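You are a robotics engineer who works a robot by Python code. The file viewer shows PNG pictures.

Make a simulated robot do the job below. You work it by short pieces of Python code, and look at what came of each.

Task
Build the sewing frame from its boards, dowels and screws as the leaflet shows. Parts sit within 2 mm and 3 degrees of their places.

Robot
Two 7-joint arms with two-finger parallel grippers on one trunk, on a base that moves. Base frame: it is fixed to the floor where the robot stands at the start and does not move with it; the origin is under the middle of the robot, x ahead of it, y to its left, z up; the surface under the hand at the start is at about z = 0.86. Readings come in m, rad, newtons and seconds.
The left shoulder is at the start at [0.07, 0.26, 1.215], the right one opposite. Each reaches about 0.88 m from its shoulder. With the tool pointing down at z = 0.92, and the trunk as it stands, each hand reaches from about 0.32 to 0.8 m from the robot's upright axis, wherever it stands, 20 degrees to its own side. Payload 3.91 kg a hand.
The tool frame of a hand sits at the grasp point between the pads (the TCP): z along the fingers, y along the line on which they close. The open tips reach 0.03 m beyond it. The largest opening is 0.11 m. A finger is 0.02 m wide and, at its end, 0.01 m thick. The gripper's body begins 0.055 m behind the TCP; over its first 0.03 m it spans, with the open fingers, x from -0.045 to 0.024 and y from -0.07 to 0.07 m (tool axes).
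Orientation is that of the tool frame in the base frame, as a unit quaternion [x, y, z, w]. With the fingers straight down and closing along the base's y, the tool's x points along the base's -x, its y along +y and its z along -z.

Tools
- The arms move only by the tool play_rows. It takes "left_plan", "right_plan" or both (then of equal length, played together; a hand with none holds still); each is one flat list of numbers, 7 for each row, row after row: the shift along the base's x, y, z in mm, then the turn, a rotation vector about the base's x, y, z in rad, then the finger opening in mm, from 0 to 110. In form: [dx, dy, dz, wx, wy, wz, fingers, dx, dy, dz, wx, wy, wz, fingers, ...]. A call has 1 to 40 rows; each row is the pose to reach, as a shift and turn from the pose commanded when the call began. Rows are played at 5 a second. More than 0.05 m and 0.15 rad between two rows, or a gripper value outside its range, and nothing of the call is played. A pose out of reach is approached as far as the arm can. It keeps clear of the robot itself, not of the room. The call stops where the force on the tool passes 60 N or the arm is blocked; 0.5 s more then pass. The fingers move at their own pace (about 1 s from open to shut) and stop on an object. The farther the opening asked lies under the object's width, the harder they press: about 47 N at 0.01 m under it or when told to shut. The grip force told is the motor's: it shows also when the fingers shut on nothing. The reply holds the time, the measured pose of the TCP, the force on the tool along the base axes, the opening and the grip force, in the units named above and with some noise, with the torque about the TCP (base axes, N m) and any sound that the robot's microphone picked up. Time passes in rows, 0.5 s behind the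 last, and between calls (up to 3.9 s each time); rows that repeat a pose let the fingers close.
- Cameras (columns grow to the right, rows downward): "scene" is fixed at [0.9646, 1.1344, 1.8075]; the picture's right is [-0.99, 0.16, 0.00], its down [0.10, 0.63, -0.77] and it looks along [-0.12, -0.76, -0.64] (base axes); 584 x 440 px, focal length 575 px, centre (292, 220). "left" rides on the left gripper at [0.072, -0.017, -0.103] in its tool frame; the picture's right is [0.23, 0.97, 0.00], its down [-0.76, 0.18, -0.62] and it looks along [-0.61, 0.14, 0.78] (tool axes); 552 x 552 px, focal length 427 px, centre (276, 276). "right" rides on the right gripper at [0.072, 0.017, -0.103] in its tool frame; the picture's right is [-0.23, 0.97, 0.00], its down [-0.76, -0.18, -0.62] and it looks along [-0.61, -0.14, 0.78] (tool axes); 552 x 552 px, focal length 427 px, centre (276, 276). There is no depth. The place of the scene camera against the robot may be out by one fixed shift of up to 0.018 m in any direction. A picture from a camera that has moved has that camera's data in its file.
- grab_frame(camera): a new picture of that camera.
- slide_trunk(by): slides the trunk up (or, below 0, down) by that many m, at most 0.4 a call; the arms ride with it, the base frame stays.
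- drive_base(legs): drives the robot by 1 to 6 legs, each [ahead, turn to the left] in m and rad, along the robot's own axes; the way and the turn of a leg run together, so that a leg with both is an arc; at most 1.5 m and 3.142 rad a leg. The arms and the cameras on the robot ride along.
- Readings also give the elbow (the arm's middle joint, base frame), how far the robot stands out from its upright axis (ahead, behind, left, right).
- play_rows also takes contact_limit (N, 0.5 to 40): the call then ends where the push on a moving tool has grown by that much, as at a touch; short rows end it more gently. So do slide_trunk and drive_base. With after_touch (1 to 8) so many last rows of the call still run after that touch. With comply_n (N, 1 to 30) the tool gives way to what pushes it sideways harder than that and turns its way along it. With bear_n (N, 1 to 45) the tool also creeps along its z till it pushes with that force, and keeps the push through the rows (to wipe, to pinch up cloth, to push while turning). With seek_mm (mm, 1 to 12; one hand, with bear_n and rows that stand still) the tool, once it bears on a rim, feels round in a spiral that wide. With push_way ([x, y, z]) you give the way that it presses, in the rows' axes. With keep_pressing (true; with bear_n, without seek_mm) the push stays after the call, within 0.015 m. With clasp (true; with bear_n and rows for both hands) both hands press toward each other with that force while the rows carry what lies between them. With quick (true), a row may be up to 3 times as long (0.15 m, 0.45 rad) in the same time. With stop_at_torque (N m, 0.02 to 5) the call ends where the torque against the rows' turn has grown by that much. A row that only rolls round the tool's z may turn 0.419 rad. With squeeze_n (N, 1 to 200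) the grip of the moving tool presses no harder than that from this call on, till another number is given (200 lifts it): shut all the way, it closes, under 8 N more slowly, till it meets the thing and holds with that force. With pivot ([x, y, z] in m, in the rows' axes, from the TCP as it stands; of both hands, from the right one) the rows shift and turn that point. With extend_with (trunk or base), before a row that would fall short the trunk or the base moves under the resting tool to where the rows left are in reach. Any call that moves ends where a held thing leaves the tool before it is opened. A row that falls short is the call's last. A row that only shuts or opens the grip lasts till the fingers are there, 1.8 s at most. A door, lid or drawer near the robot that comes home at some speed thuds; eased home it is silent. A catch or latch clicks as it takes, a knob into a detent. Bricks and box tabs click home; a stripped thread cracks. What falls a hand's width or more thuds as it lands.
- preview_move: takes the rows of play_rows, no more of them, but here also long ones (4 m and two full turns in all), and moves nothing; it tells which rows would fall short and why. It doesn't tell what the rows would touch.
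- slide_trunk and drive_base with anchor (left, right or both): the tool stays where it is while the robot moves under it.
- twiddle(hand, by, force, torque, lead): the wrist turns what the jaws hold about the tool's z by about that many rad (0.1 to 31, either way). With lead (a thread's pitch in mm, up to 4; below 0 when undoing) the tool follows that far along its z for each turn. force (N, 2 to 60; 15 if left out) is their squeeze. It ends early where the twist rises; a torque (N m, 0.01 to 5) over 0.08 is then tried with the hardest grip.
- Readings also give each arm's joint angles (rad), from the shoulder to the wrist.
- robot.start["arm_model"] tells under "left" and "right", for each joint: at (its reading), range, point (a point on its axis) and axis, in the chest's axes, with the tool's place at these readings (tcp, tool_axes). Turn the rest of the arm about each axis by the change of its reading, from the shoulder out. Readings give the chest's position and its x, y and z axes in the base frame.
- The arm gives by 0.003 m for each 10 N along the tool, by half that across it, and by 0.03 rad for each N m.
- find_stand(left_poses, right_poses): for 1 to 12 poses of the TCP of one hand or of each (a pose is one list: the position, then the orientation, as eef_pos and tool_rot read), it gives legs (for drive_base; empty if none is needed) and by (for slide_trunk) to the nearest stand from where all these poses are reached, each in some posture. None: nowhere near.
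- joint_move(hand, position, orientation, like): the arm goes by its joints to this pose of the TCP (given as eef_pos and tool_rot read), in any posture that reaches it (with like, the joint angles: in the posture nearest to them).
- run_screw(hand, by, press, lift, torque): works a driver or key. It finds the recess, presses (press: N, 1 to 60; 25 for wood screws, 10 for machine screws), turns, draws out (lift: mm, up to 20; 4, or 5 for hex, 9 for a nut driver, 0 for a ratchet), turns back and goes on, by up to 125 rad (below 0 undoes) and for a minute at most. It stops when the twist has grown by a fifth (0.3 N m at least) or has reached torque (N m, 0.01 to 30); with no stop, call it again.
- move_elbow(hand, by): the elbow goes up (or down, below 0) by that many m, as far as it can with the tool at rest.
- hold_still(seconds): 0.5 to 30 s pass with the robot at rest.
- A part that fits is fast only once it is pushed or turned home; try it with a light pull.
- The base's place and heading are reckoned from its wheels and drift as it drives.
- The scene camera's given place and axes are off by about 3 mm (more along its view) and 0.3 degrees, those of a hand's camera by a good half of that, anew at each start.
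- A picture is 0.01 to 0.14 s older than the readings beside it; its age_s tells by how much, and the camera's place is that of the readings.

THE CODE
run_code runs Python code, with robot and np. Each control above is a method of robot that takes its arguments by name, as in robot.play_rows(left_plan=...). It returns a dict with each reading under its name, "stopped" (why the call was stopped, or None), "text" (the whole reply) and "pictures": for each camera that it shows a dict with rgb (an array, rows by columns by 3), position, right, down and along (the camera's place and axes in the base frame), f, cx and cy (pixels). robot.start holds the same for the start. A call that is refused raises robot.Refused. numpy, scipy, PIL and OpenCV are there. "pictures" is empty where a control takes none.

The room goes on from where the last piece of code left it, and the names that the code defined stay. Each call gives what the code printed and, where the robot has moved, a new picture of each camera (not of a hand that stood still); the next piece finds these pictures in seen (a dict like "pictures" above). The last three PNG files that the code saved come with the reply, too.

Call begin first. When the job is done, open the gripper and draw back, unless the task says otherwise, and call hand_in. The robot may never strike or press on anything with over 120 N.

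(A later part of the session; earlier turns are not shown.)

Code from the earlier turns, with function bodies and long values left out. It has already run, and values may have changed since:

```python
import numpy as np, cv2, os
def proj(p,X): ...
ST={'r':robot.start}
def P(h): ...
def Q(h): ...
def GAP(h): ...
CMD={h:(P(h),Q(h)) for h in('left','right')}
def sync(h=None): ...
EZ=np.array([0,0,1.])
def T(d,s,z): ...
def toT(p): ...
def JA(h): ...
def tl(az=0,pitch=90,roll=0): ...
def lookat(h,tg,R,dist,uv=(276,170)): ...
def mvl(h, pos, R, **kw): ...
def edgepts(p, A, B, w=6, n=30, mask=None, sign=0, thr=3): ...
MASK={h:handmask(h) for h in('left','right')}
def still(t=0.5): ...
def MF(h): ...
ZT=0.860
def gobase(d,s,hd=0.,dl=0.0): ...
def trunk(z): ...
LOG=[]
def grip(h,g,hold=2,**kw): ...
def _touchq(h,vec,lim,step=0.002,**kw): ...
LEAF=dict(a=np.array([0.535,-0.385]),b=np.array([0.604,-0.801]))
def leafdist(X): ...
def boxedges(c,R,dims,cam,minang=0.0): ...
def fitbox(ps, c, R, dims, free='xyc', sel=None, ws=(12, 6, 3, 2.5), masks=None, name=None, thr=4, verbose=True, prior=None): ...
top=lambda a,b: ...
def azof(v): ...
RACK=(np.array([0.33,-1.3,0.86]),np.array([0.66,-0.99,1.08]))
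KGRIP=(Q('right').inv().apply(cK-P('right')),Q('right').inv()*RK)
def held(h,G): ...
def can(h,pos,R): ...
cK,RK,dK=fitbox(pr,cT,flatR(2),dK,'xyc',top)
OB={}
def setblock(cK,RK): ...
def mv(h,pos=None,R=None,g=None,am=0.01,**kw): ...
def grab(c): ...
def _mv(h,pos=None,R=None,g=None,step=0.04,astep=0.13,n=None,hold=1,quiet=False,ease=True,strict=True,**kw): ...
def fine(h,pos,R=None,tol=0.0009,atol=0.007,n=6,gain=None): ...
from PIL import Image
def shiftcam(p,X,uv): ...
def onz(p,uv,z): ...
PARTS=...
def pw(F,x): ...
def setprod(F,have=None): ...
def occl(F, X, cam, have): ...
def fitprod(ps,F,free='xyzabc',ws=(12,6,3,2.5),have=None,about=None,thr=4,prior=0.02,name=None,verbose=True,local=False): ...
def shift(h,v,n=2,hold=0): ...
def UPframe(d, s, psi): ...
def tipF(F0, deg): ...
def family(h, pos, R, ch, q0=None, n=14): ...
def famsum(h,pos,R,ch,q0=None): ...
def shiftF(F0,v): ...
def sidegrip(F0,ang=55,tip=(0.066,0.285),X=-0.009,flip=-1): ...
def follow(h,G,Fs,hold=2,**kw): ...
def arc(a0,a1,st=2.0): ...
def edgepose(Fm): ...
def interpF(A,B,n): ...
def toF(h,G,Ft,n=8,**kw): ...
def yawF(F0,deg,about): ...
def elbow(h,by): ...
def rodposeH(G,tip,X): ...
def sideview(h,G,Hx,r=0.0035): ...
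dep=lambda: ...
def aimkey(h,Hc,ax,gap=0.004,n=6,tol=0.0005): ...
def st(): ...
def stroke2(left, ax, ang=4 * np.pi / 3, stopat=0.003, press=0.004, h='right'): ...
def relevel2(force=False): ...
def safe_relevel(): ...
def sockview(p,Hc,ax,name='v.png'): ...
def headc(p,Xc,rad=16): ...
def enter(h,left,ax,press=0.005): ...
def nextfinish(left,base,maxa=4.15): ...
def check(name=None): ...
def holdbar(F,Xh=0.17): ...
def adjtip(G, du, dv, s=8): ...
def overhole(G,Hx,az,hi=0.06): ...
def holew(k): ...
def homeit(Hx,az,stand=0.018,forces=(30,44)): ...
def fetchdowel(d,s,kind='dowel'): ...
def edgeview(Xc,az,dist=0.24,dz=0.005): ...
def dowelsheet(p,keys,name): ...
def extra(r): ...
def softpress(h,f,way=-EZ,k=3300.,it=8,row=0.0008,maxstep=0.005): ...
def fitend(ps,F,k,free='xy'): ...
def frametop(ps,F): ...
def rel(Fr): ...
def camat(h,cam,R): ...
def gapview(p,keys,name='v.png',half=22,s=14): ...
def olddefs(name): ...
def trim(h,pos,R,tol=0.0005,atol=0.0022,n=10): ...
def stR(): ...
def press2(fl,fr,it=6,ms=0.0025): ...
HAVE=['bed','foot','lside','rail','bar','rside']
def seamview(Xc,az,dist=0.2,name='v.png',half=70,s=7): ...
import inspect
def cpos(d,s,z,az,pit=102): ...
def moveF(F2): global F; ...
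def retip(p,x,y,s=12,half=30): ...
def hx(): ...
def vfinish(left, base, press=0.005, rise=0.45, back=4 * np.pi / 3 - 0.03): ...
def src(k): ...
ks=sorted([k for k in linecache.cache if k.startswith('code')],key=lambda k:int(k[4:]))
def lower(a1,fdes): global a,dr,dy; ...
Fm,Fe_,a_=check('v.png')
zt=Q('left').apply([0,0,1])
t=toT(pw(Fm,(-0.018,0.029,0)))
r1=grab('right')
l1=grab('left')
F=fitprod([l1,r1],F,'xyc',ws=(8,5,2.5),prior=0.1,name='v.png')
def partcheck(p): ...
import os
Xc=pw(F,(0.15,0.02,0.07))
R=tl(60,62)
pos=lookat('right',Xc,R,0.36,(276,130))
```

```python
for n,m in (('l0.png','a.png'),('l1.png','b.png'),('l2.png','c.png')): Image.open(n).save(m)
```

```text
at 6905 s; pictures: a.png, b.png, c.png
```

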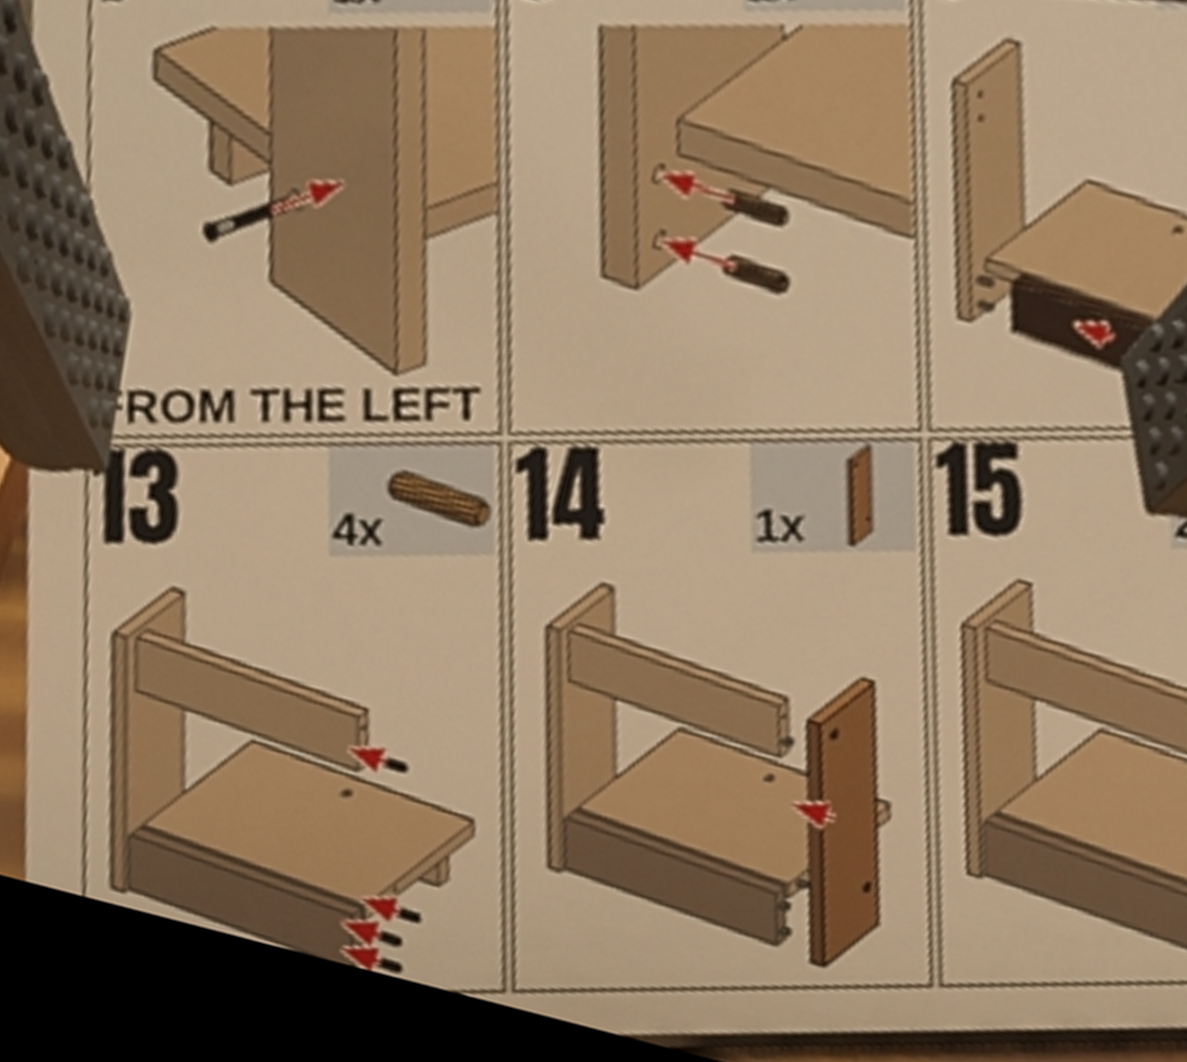

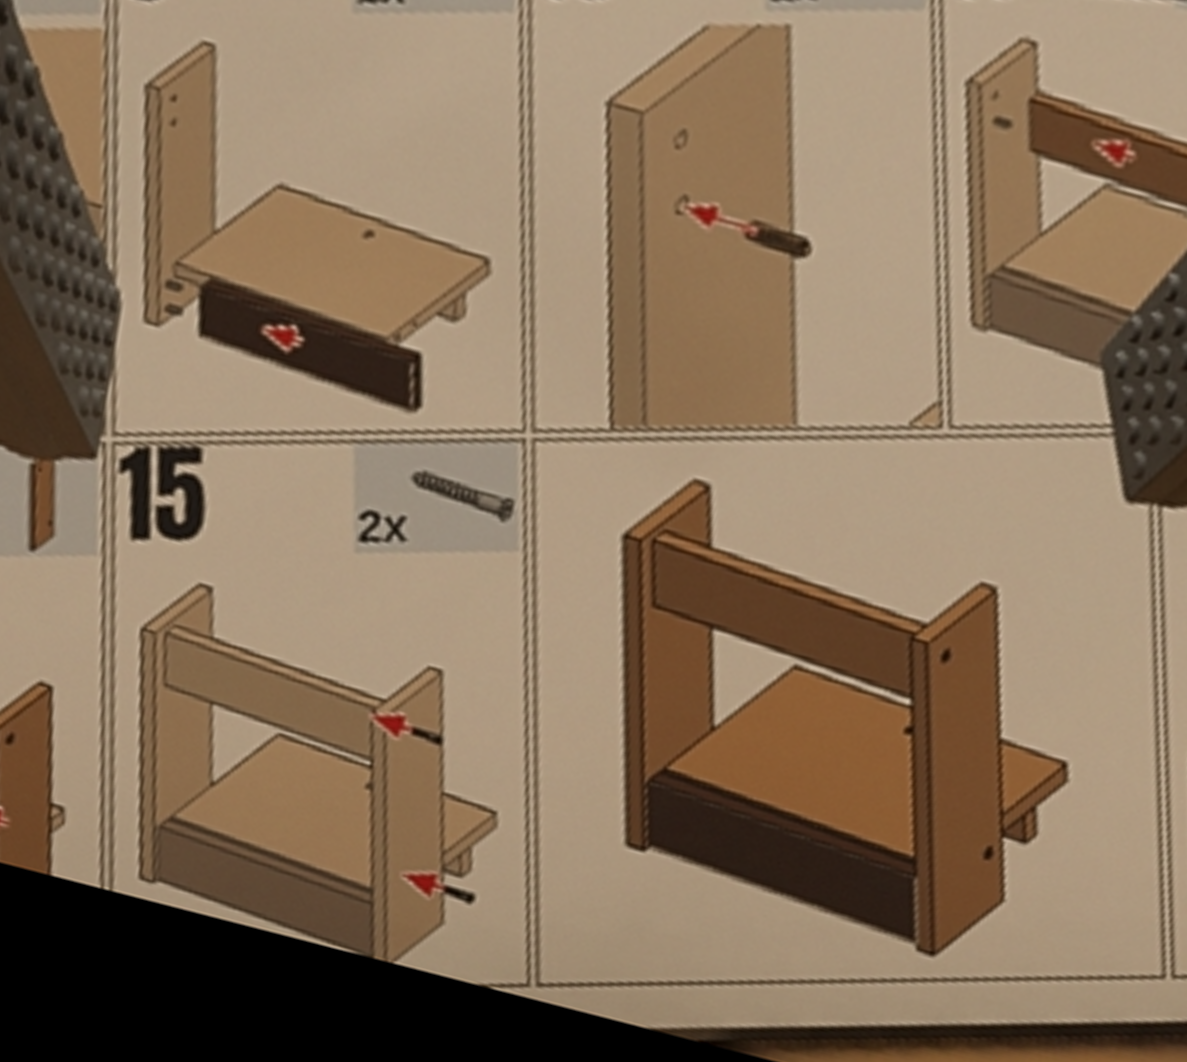

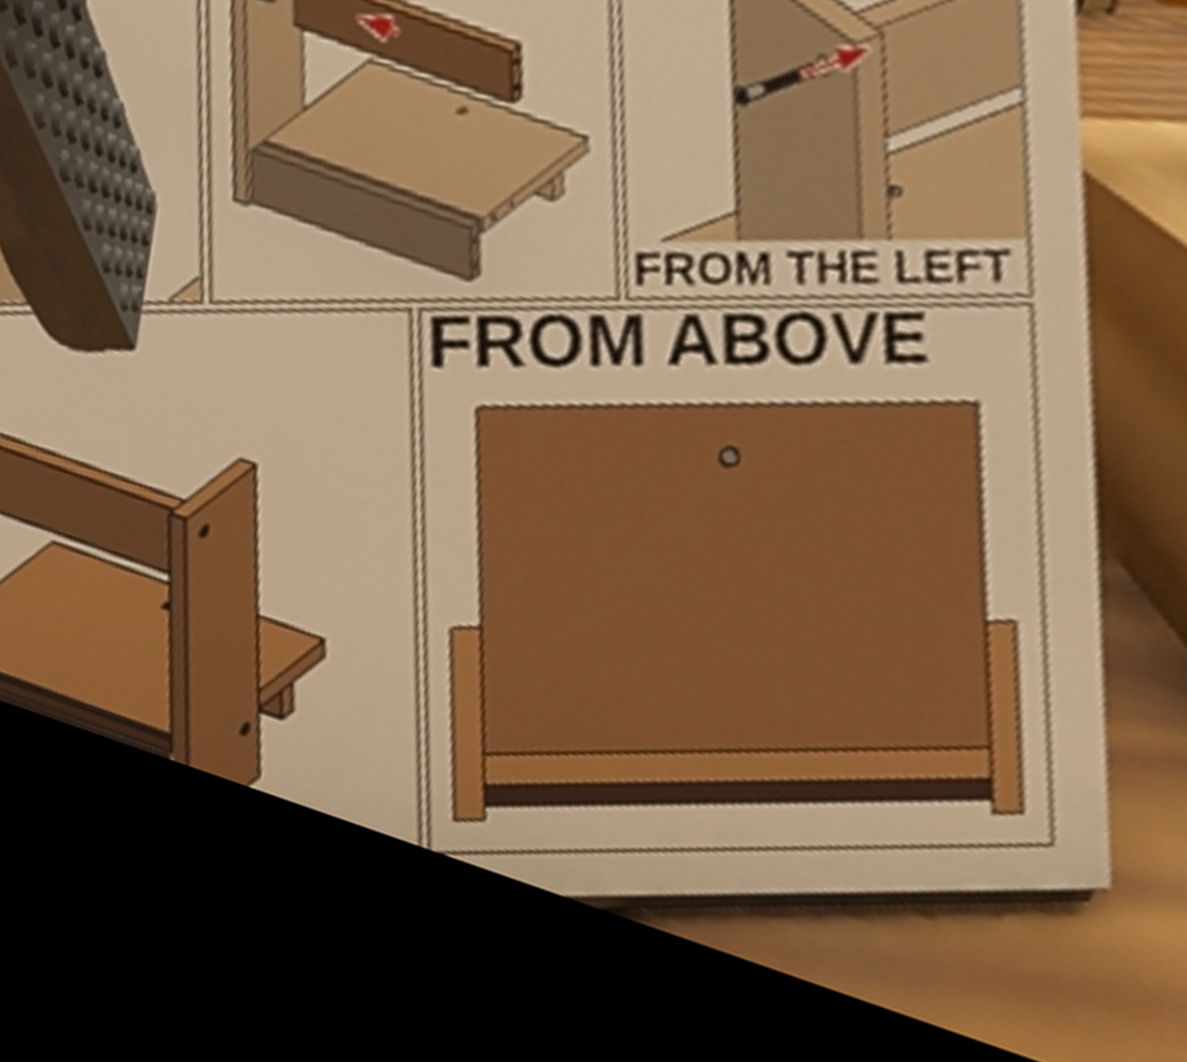

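```python
R=tl(75,28); pos=lookat('right',Xc,R,0.37,(276,110)); print(toT(pos),can('right',pos,R))
mvl('right',pos,R,quiet=True,hold=3,g=108); r1=grab('right'); print(partcheck(r1))
Fp=fitprod([r1],F,'xyzabc',ws=(4,2.5),prior=0.05,local=True,name='v.png')
```

```text
[ 0.6226 -0.1831  1.0787] (False, 'right hand would fall short: row 9 (row 9: the arm is stretched; short by 0.005 m and 0.017 rad; the last pose is in reach with the trunk moved by -0.05 m; with extend_with the robot looks for a place from which the rows are in reach)')
Traceback (most recent call last):
  File "code20", line 8, in mvl
    for i in range(1,k+1): r=mv(h,p0+(np.array(pos)-p0)*i/k,Rot.from_rotvec(w*i/k)*R0,**kw)
                             ~~^^^^^^^^^^^^^^^^^^^^^^^^^^^^^^^^^^^^^^^^^^^^^^^^^^^^^^^^^^^^
  File "code99", line 18, in mv
    return _mv_ob(h,pos,R,g,**kw)
  File "code69", line 35, in mv
    return _mv_pre(h,pos,R,g,**kw)
  File "code65", line 8, in mv
    if not ok: raise Bad('preview: '+t)
               ^^^^^^^^^^^^^^^^^^^^^^^^
Bad: preview: right hand would fall short: row 9 (row 9: the arm is stretched; short by 0.005 m and 0.017 rad; the last pose is in reach with the trunk moved by -0.05 m; with extend_with the robot looks for a place from which the rows are in reach)
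at 6905 s; pictures: scene
```

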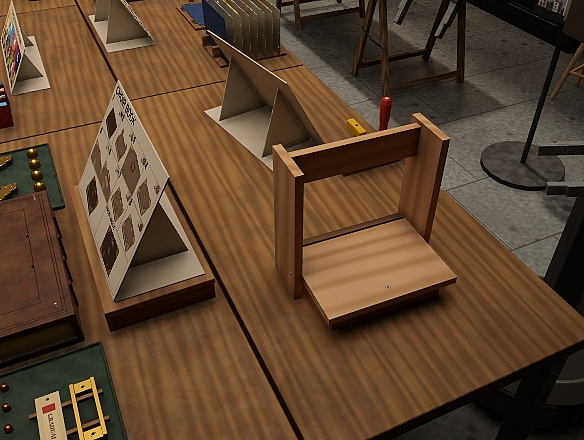

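```python
R=tl(52,30); pos=lookat('right',Xc,R,0.38,(276,110)); print(toT(pos),can('right',pos,R))
mvl('right',pos,R,quiet=True,hold=3,g=108); r1=grab('right'); print(partcheck(r1))
Fp=fitprod([r1],F,'xyzabc',ws=(4,2.5),prior=0.05,local=True,name='v.png')
```

```text
[ 0.5479 -0.1511  1.093 ] (True, 'every row is in reach')
{'bed': [-0.2, 0.1, -0.2], 'foot': [], 'lside': [-0.1, 0.3, 0.5], 'rail': [-0.5, 0.1, 0.3, -0.3, -0.2, -0.0], 'bar': [], 'rside': [0.1, 0.3]}
fit {'x': -0.7, 'y': -0.5, 'z': -2.8, 'a': 0.5, 'b': -0.0, 'c': -0.1} n 282 med 0.25 inl 0.97
at 6908 s; pictures: scene, right, v.png
```

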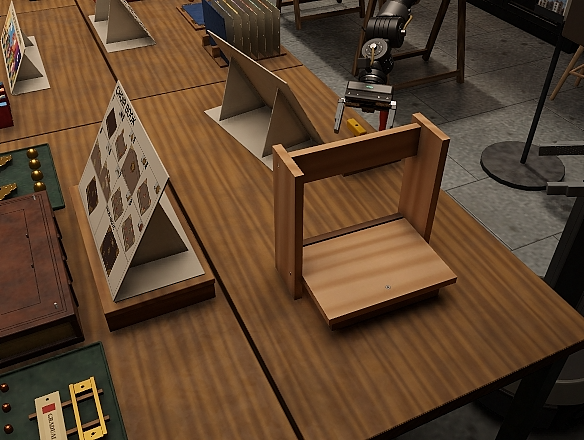

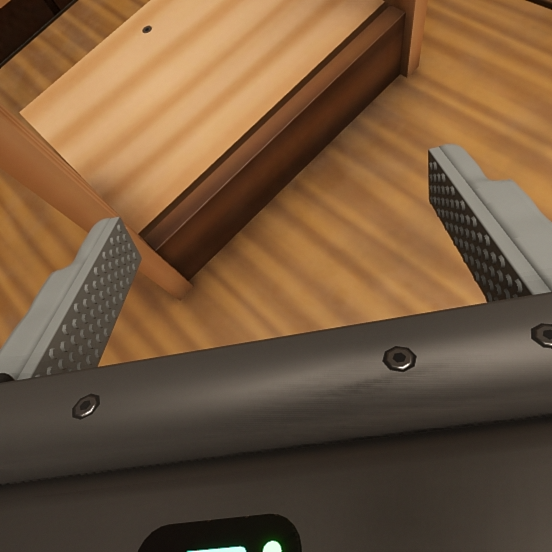

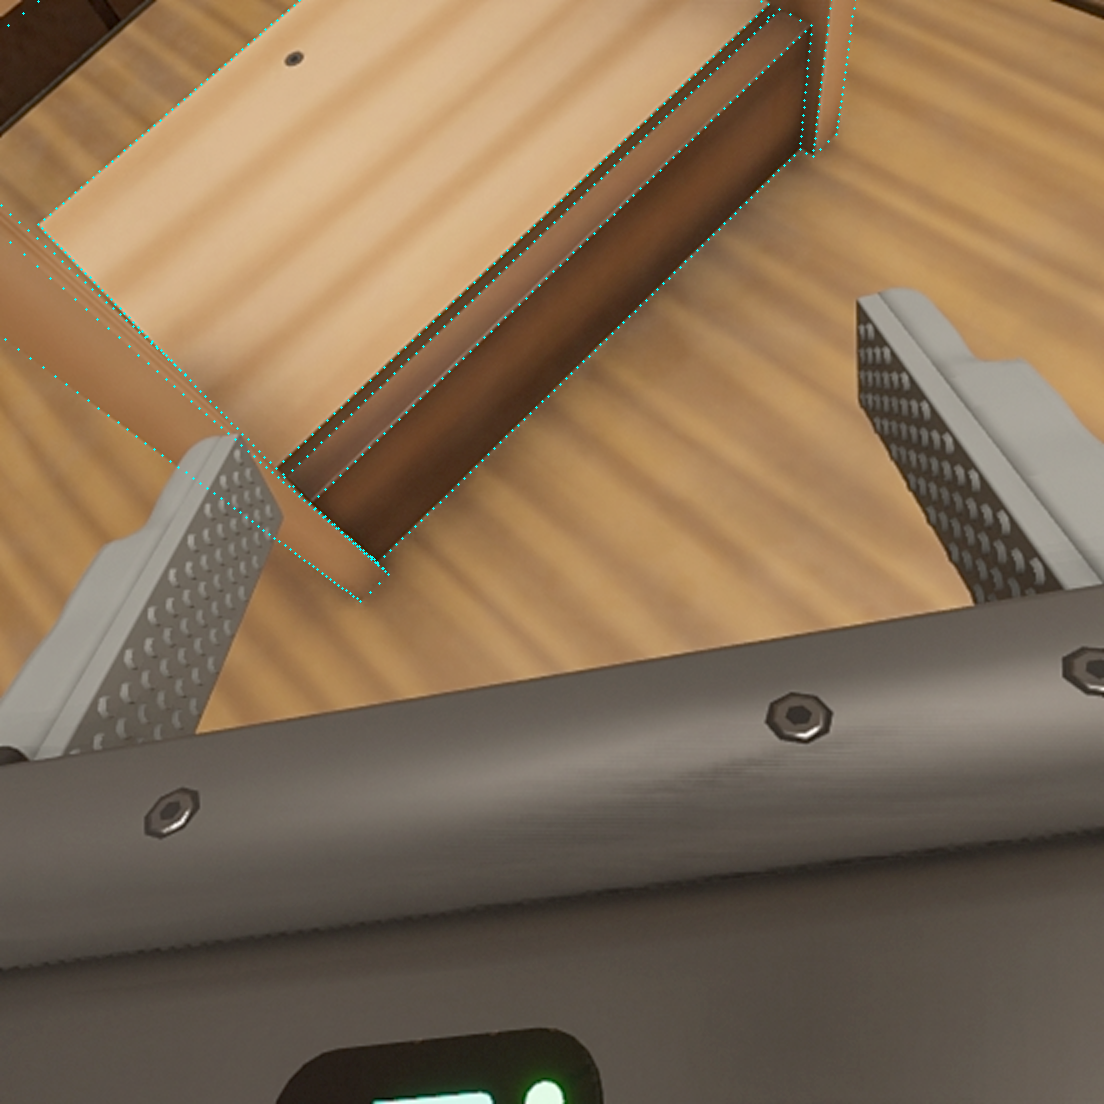

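```python
mv('right',T(0.42,-0.15,1.25),tl(20,55),quiet=True)
S0=robot.start['pictures']['scene']; Image.fromarray(S0['rgb']).resize((1168,880),Image.BICUBIC).save('a.png')
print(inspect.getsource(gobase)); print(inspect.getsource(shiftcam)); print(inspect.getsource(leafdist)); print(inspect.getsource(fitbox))
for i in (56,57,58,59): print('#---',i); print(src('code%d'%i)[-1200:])
print(LEAF,toT(cK),dK,azof(RK.apply([1,0,0])),KGRIP,RACK)
for l in LOG:
    if 'robot x, y, heading' in l:
        b=tuple(np.round(l['robot x, y, heading'],2))
        if b!=globals().get('_lb'): 
            if l['t']<1200: print(l['t'],toT(np.r_[b[:2],0]).round(3),b[2])
            _lb=b
```

```text
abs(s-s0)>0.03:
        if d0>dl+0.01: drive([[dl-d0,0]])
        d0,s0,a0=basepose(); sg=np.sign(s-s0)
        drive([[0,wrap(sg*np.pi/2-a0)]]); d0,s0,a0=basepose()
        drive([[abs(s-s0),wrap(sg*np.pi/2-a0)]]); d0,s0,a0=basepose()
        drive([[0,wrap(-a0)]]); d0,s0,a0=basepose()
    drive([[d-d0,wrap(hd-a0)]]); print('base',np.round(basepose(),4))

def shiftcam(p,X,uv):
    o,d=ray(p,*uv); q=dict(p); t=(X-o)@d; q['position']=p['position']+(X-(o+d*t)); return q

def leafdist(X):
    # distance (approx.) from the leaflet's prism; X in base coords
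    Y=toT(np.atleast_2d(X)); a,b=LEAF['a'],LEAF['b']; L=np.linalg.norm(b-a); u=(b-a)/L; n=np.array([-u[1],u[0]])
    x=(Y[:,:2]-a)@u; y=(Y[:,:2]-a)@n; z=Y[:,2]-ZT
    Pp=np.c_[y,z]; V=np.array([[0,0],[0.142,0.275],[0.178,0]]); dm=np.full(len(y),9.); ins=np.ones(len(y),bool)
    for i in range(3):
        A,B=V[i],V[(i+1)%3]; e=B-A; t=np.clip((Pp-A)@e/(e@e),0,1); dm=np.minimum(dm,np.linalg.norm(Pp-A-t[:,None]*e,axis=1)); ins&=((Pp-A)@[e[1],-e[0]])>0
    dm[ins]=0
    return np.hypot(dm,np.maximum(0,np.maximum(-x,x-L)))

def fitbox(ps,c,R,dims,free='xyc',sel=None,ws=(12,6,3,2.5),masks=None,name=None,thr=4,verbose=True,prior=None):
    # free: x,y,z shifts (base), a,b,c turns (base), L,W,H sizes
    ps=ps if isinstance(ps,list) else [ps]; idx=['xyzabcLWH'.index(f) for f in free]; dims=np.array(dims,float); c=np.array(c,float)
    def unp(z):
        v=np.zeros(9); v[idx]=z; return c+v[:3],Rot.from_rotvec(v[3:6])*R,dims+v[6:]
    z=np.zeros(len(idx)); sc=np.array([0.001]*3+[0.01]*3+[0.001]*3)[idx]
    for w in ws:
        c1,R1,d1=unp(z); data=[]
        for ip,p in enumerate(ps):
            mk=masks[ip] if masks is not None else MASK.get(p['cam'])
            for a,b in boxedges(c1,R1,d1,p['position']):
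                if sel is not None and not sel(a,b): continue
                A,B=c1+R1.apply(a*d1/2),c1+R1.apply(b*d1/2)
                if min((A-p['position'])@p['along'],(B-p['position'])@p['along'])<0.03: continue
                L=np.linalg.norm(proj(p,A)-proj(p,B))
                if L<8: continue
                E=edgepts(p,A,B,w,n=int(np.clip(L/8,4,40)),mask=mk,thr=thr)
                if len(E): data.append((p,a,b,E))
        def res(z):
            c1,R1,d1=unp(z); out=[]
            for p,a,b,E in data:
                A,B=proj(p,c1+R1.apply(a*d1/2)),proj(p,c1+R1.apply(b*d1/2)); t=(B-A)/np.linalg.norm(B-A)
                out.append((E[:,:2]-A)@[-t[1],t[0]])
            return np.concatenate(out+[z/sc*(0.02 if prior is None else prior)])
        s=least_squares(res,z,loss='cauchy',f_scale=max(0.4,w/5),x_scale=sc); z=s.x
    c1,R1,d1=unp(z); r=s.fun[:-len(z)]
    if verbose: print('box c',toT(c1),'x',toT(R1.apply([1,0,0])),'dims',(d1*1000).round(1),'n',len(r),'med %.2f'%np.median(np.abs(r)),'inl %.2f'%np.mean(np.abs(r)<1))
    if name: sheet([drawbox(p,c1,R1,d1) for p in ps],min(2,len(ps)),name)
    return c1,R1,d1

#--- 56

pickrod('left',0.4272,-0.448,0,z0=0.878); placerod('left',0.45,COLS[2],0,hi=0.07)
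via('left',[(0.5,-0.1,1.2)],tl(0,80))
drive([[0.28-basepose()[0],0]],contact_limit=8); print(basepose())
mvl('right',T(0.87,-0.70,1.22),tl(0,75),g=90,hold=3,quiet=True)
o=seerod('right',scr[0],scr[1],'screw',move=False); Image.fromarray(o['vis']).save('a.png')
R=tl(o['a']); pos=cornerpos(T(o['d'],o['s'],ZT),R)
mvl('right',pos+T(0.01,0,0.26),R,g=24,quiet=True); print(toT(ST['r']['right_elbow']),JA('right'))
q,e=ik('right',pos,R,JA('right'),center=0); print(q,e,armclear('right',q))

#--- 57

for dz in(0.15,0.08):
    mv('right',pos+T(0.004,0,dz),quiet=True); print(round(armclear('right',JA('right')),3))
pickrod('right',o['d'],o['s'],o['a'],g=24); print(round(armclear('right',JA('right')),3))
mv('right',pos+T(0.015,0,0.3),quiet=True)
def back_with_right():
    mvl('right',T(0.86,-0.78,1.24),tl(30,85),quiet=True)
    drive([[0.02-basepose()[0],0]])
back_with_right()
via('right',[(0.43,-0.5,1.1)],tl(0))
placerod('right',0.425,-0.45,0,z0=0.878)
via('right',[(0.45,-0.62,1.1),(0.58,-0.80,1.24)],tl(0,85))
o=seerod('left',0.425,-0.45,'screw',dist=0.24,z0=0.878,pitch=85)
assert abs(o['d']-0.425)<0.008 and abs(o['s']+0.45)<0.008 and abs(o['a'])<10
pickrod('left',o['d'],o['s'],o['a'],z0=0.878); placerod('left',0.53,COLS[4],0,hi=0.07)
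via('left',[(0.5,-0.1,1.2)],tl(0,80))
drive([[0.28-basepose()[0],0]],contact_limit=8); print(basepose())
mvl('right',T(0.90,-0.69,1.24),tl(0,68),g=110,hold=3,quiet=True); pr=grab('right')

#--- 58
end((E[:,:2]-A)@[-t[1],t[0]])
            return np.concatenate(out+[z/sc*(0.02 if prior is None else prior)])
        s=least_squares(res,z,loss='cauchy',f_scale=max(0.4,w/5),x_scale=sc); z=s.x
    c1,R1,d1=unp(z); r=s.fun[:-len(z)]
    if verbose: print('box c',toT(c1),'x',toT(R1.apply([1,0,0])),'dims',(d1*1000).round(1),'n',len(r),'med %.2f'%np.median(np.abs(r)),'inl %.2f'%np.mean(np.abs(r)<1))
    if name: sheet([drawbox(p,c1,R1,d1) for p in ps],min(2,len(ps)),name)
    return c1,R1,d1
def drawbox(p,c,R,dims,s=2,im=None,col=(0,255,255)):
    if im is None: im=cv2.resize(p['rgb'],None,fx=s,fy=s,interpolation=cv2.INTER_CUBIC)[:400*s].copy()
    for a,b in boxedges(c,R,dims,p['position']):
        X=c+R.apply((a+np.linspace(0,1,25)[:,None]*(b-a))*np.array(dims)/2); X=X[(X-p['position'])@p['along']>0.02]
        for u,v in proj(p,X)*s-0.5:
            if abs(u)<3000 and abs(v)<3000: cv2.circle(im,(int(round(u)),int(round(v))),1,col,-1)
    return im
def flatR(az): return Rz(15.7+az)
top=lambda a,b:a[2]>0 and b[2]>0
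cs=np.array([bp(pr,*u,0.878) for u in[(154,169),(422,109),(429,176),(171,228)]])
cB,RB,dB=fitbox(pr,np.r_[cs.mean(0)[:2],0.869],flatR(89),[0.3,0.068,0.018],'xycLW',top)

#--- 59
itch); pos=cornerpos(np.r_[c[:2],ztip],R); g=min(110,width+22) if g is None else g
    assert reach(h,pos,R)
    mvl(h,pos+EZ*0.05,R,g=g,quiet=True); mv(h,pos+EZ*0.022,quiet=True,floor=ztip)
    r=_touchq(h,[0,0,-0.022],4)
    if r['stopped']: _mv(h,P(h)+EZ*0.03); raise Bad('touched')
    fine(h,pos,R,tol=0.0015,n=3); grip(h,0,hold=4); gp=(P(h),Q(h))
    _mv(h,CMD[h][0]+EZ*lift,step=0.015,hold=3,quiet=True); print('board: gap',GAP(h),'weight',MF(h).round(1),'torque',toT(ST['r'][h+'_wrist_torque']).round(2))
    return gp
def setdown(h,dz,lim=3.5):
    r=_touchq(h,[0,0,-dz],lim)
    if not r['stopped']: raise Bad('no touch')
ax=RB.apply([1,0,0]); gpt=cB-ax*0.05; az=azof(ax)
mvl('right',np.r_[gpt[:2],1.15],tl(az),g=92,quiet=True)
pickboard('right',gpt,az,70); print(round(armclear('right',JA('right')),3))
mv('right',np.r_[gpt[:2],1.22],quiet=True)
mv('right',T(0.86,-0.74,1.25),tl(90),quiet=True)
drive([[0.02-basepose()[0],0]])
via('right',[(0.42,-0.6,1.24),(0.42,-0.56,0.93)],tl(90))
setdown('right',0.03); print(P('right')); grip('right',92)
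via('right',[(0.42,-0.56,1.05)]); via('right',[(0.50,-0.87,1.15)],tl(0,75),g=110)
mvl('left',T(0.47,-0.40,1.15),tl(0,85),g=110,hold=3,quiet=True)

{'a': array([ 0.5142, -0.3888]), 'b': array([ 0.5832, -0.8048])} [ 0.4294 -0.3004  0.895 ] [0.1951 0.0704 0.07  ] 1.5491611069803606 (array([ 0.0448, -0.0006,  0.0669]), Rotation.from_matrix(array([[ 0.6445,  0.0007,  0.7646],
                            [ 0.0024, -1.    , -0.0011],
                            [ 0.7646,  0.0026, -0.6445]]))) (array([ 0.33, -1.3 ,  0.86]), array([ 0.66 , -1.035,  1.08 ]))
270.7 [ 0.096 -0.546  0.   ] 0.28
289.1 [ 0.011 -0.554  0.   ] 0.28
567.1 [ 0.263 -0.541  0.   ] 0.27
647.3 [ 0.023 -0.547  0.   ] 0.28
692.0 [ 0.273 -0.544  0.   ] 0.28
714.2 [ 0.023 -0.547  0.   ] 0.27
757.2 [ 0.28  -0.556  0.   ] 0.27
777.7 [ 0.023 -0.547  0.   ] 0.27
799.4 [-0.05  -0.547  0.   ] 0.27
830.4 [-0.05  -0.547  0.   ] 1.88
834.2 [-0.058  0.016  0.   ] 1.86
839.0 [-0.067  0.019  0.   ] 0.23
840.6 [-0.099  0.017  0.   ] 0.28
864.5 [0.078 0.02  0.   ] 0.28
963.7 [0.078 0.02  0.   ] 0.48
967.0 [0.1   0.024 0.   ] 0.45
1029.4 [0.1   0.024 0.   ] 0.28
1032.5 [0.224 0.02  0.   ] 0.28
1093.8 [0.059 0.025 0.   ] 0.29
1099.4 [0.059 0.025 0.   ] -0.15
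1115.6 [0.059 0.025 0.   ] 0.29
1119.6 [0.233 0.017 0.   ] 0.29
at 6910 s; pictures: scene, right, a.png
```

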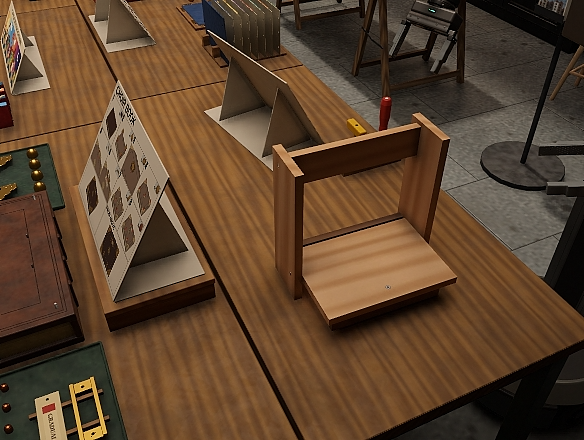

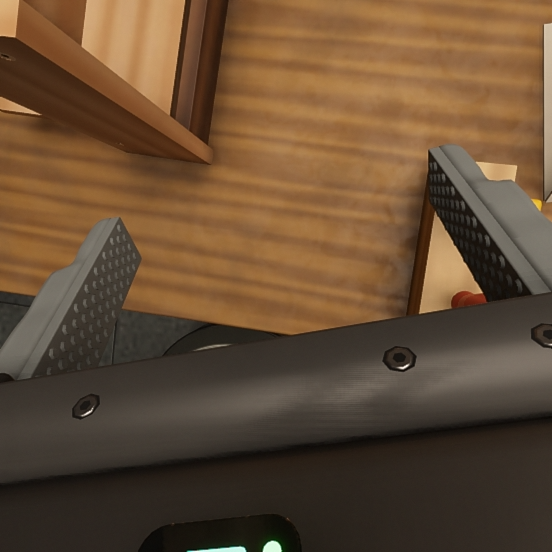

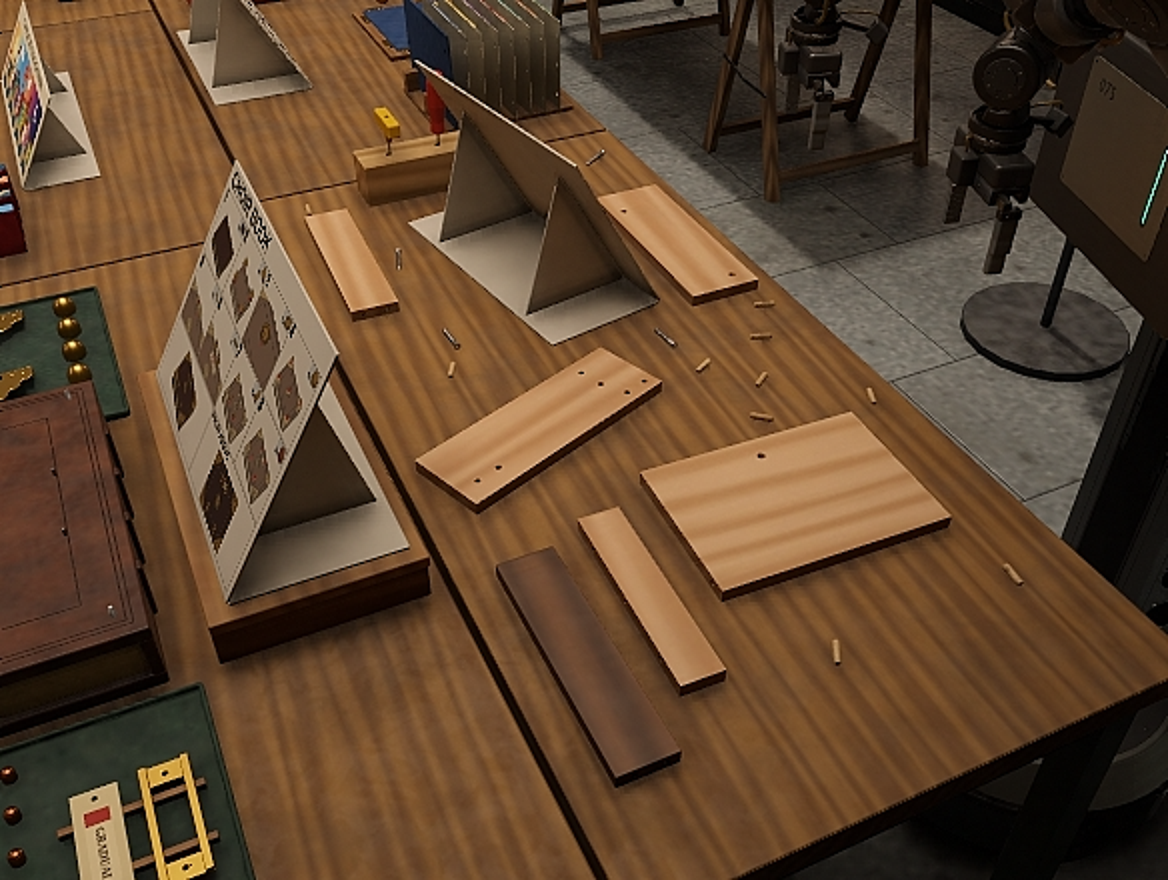

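```python
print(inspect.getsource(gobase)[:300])
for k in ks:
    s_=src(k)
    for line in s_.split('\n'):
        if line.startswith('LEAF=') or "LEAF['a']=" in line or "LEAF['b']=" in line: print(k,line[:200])
mv('right',T(0.42,-0.27,1.2),tl(0,70),quiet=True,hold=3); pr=grab('right')
cK,RK,dK=fitbox(pr,cK,RK,dK,'xyc',top,name='k.png'); setblock(cK,RK)
sc=grab('scene'); print(sc['position'],S0['position'])
S0=dict(S0); S0['cam']='scene'
for nm,uv in (('leaf near-left',(657,300)),('leaf back-left',(553,344)),('leaf back-right',(410,223))): print(nm,toT(onz(S0,np.array(uv)/2,ZT+0.002)))
for nm,uv in (('blk top far-right',(353,151)),('blk top far-left',(364,171))): print(nm,toT(onz(S0,np.array(uv)/2,0.93)))
Image.fromarray(S0['rgb'][20:120,150:270]).resize((960,800),Image.BICUBIC).save('a.png')
```

```text
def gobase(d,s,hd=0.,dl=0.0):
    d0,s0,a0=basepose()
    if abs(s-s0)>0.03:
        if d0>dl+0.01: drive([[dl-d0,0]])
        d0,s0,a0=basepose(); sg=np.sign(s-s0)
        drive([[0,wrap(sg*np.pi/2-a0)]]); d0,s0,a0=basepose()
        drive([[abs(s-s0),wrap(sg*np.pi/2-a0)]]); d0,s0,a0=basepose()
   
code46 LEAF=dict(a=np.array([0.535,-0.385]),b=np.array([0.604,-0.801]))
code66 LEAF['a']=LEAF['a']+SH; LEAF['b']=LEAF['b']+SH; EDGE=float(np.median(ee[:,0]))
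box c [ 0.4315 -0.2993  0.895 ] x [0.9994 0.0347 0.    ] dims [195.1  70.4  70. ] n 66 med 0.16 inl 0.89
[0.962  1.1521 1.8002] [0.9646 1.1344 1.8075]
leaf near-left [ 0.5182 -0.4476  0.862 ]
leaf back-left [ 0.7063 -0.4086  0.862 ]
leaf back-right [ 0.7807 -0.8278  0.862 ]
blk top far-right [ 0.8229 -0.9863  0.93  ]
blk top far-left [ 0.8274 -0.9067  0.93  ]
at 6912 s; pictures: scene, right, k.png, a.png
```

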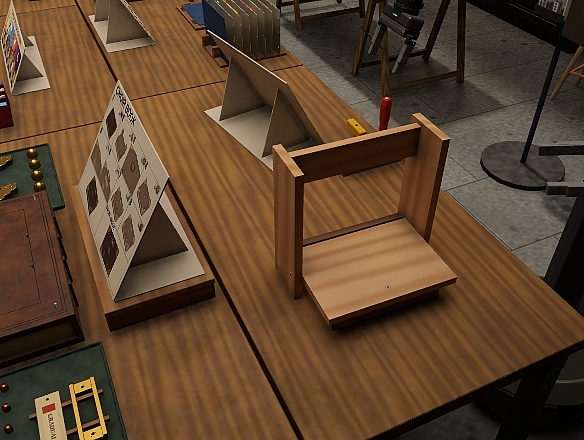

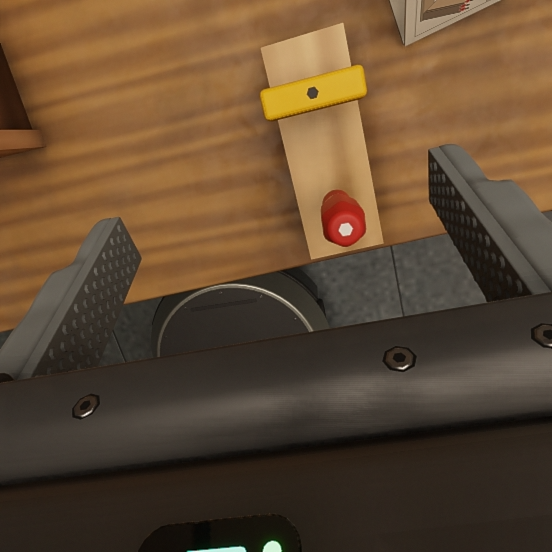

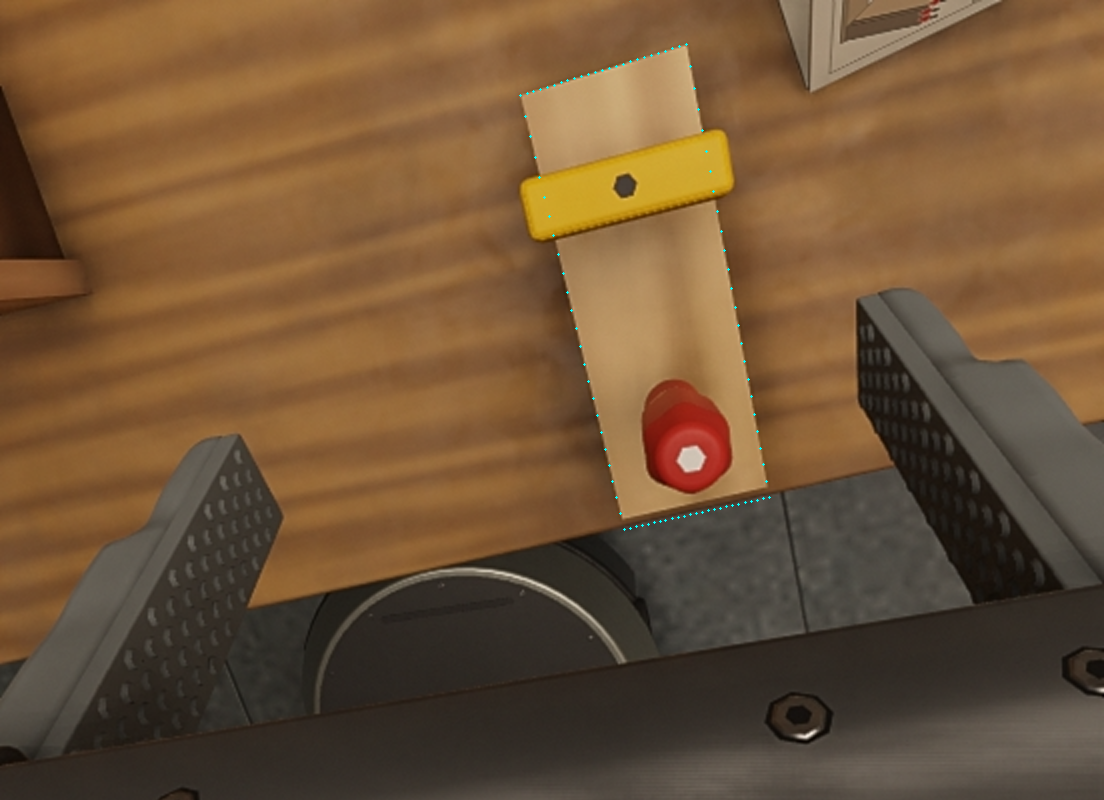

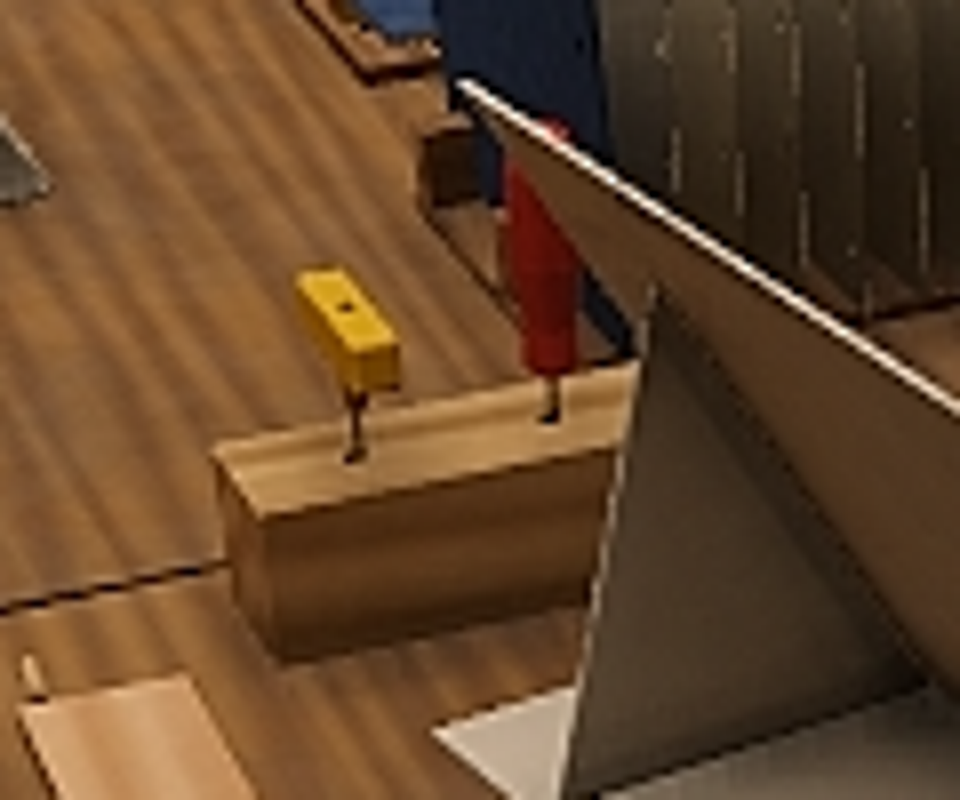

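```python
mvl('left',T(0.30,0.30,1.36),tl(0,60),quiet=True,g=100); print(JA('left').round(2),toT(ST['r']['left_elbow']))
trunk(1.38)
axk=RK.apply([1,0,0]); Rk=tl(azof(axk),40); posk=np.r_[(cK-axk*(0.0975-0.020))[:2],0.903]
print(famsum('right',posk,Rk,None)); print(famsum('right',posk+T(-0.06,0,0.05),Rk,None))
mv('right',posk+T(-0.05,0,0.22),Rk,g=96,quiet=True); print(JA('right').round(2))
mv('right',posk+T(-0.06,0,0.04),Rk,quiet=True,hold=3); print(JA('right').round(2))
pr=grab('right'); c2,R2,_=fitbox(pr,cK,RK,dK,'xyc',None,name='k.png')
```

```text
Traceback (most recent call last):
  File "code20", line 8, in mvl
    for i in range(1,k+1): r=mv(h,p0+(np.array(pos)-p0)*i/k,Rot.from_rotvec(w*i/k)*R0,**kw)
                             ~~^^^^^^^^^^^^^^^^^^^^^^^^^^^^^^^^^^^^^^^^^^^^^^^^^^^^^^^^^^^^
  File "code99", line 18, in mv
    return _mv_ob(h,pos,R,g,**kw)
  File "code69", line 35, in mv
    return _mv_pre(h,pos,R,g,**kw)
  File "code65", line 8, in mv
    if not ok: raise Bad('preview: '+t)
               ^^^^^^^^^^^^^^^^^^^^^^^^
Bad: preview: left hand would fall short: row 6, 7, 8, 9 (row 6: joint 3, 4 at its end (1 is at the shoulder); short by 0.022 m and 0.122 rad; the last pose is in reach with the trunk moved by -0.05 m; with extend_with the robot looks for a place from which the rows are in reach)
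at 6912 s; pictures: scene
```

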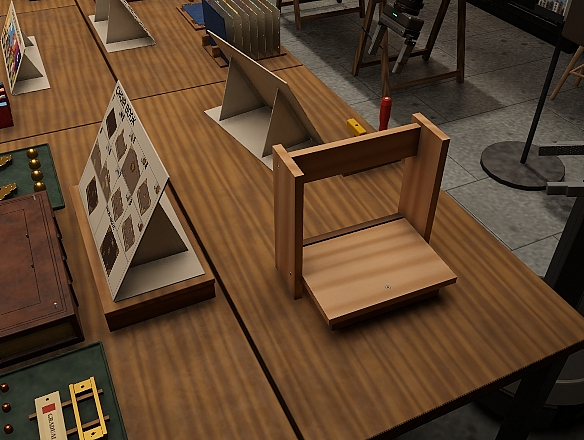

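```python
for pos,R in [(T(0.38,0.28,1.34),tl(-10,75)),(T(0.40,0.28,1.33),tl(-20,70)),(T(0.42,0.30,1.33),tl(-30,60))]:
    ok,t_=can('left',pos,R); print(ok,t_[:120])
    if ok: mvl('left',pos,R,quiet=True,g=100); break
print(JA('left').round(2),toT(ST['r']['left_elbow']))
trunk(1.38)
axk=RK.apply([1,0,0]); Rk=tl(azof(axk),40); posk=np.r_[(cK-axk*(0.0975-0.020))[:2],0.903]
print(famsum('right',posk,Rk,None)); print(famsum('right',posk+T(-0.06,0,0.05),Rk,None))
for v in (T(-0.05,0,0.22),T(-0.03,0,0.2),T(-0.02,0,0.2)): print(can('right',posk+v,Rk))
```

```text
True every row is in reach
[ 2.37  0.65 -2.07  2.09 -1.19  0.3  -0.33] [0.1878 0.4963 1.6253]
best 0.63 [ 0.76  0.96 -1.84  1.88  0.51 -0.84 -1.86] elbow z 1.20 ok z 1.01..1.25
best 0.36 [ 0.84  1.03 -2.1   2.16  0.91 -0.94 -2.14] elbow z 1.23 ok z 1.01..1.24
(False, 'right hand would fall short: row 5 (row 5: joint 3, 4 at its end (1 is at the shoulder); short by 0.012 m and 0.052 rad; the last pose is in reach with the trunk moved by -0.3 m; with extend_with the robot looks for a place from which the rows are in reach)')
(True, 'every row is in reach')
(True, 'every row is in reach')
at 6916 s; pictures: scene, right, left
```

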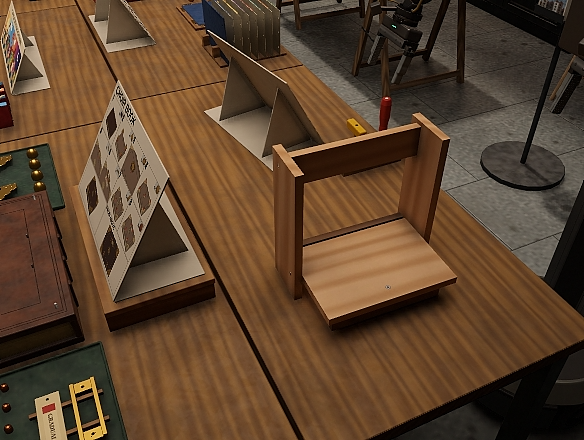

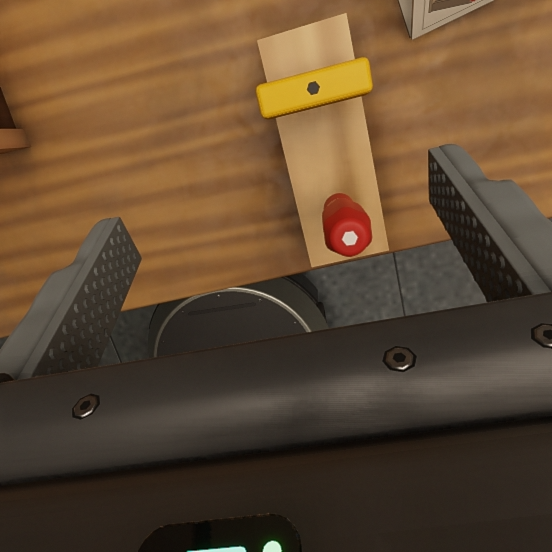

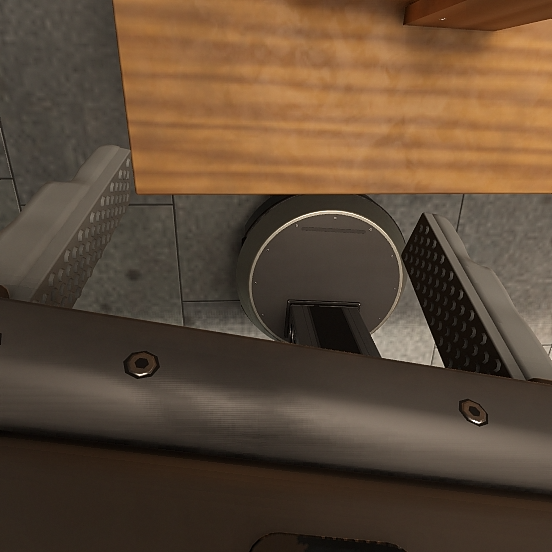

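```python
mv('right',posk+T(-0.03,0,0.2),Rk,g=96,quiet=True); print(JA('right').round(2))
mv('right',posk+T(-0.035,0,0.11),Rk,quiet=True); print(JA('right').round(2))
mv('right',posk+T(-0.045,0,0.04),Rk,quiet=True,hold=3,om=0.008); print(JA('right').round(2))
pr=grab('right'); c2,R2,_=fitbox(pr,cK,RK,dK,'xyc',None,name='k.png')
```

```text
[ 1.34  1.2  -1.8   2.45 -0.57 -1.1  -0.98]
[ 0.72  1.16 -1.61  2.27  0.38 -1.03 -1.93]
[ 0.56  1.07 -1.62  2.11  0.61 -0.9  -2.1 ]
box c [ 0.4358 -0.2995  0.895 ] x [0.9993 0.0361 0.    ] dims [195.1  70.4  70. ] n 69 med 0.21 inl 1.00
at 6922 s; pictures: scene, right, k.png
```

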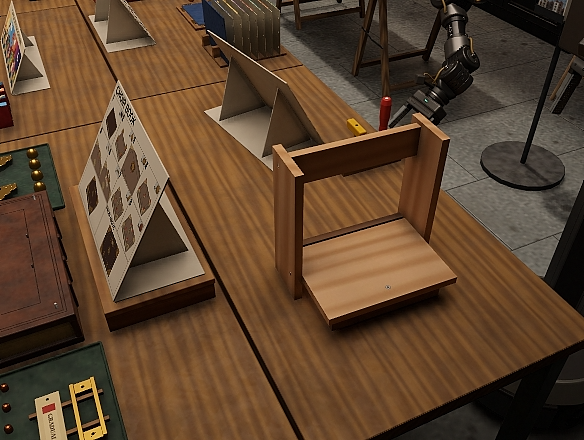

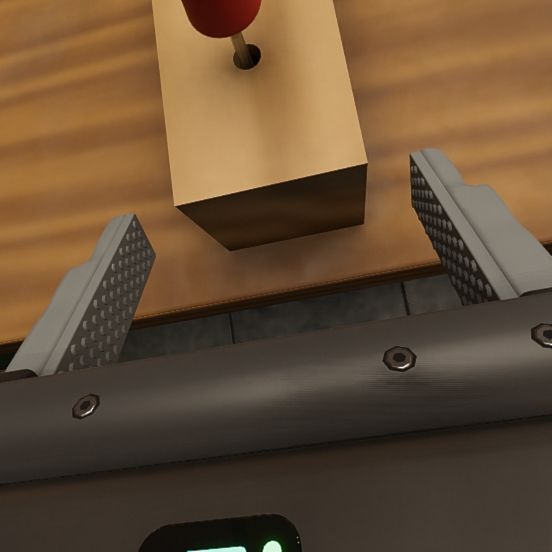

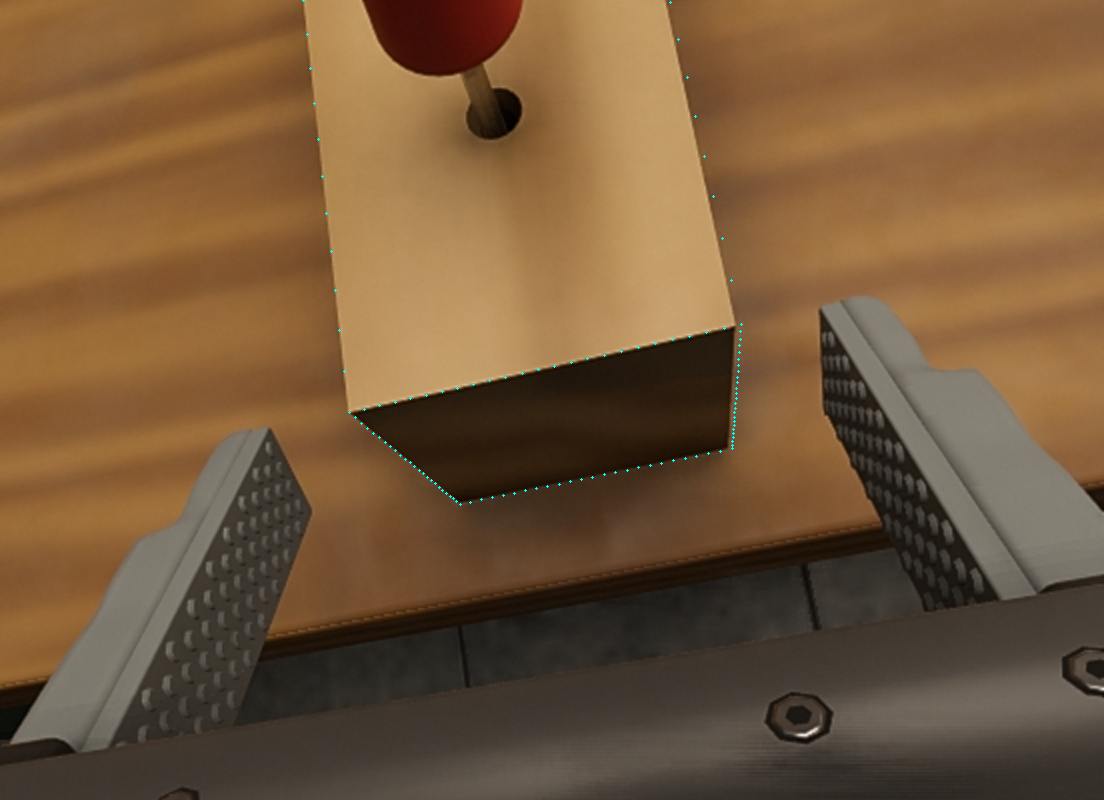

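```python
cK,RK=c2,R2; setblock(cK,RK); axk=RK.apply([1,0,0]); Rk=tl(azof(axk),40); posk=np.r_[(cK-axk*(0.0975-0.019))[:2],0.903]
mv('right',posk+T(-0.04,0,0.02),Rk,quiet=True,floor=0.87,om=0.004)
r=_touchq('right',posk-CMD['right'][0],4,step=0.004); assert not r['stopped']
print(fine('right',posk,Rk,tol=0.0015,n=3))
grip('right',0,hold=4); still(); print(GAP('right'),MF('right')); KGRIP=(Q('right').inv().apply(cK-P('right')),Q('right').inv()*RK)
for k in('block','red','key'): OB.pop(k,None)
_mv('right',CMD['right'][0]+EZ*0.03,step=0.008,hold=4,quiet=True); print(MF('right'),toT(ST['r']['right_wrist_torque']))
def kslip():
    p=grab('right'); c,R=held('right',KGRIP); c1,R1,_=fitbox(p,c,R,dK,'xyzabc',verbose=False,prior=0.1); print('slip mm',(toT(c1-c)*1000).round(1),'deg',np.degrees(toT((R1*R.inv()).as_rotvec())).round(1)); return c1,R1
kslip();
```

```text
[-0.4  0.8  0. ]
0.0697 [-0.62 -1.23  2.35]
[-0.15  0.   -7.89] [0.0125 0.599  0.    ]
slip mm [-0.6 -1.1 -0.3] deg [ 0.2 -0.2  0.1]
at 6933 s; pictures: scene, right
```

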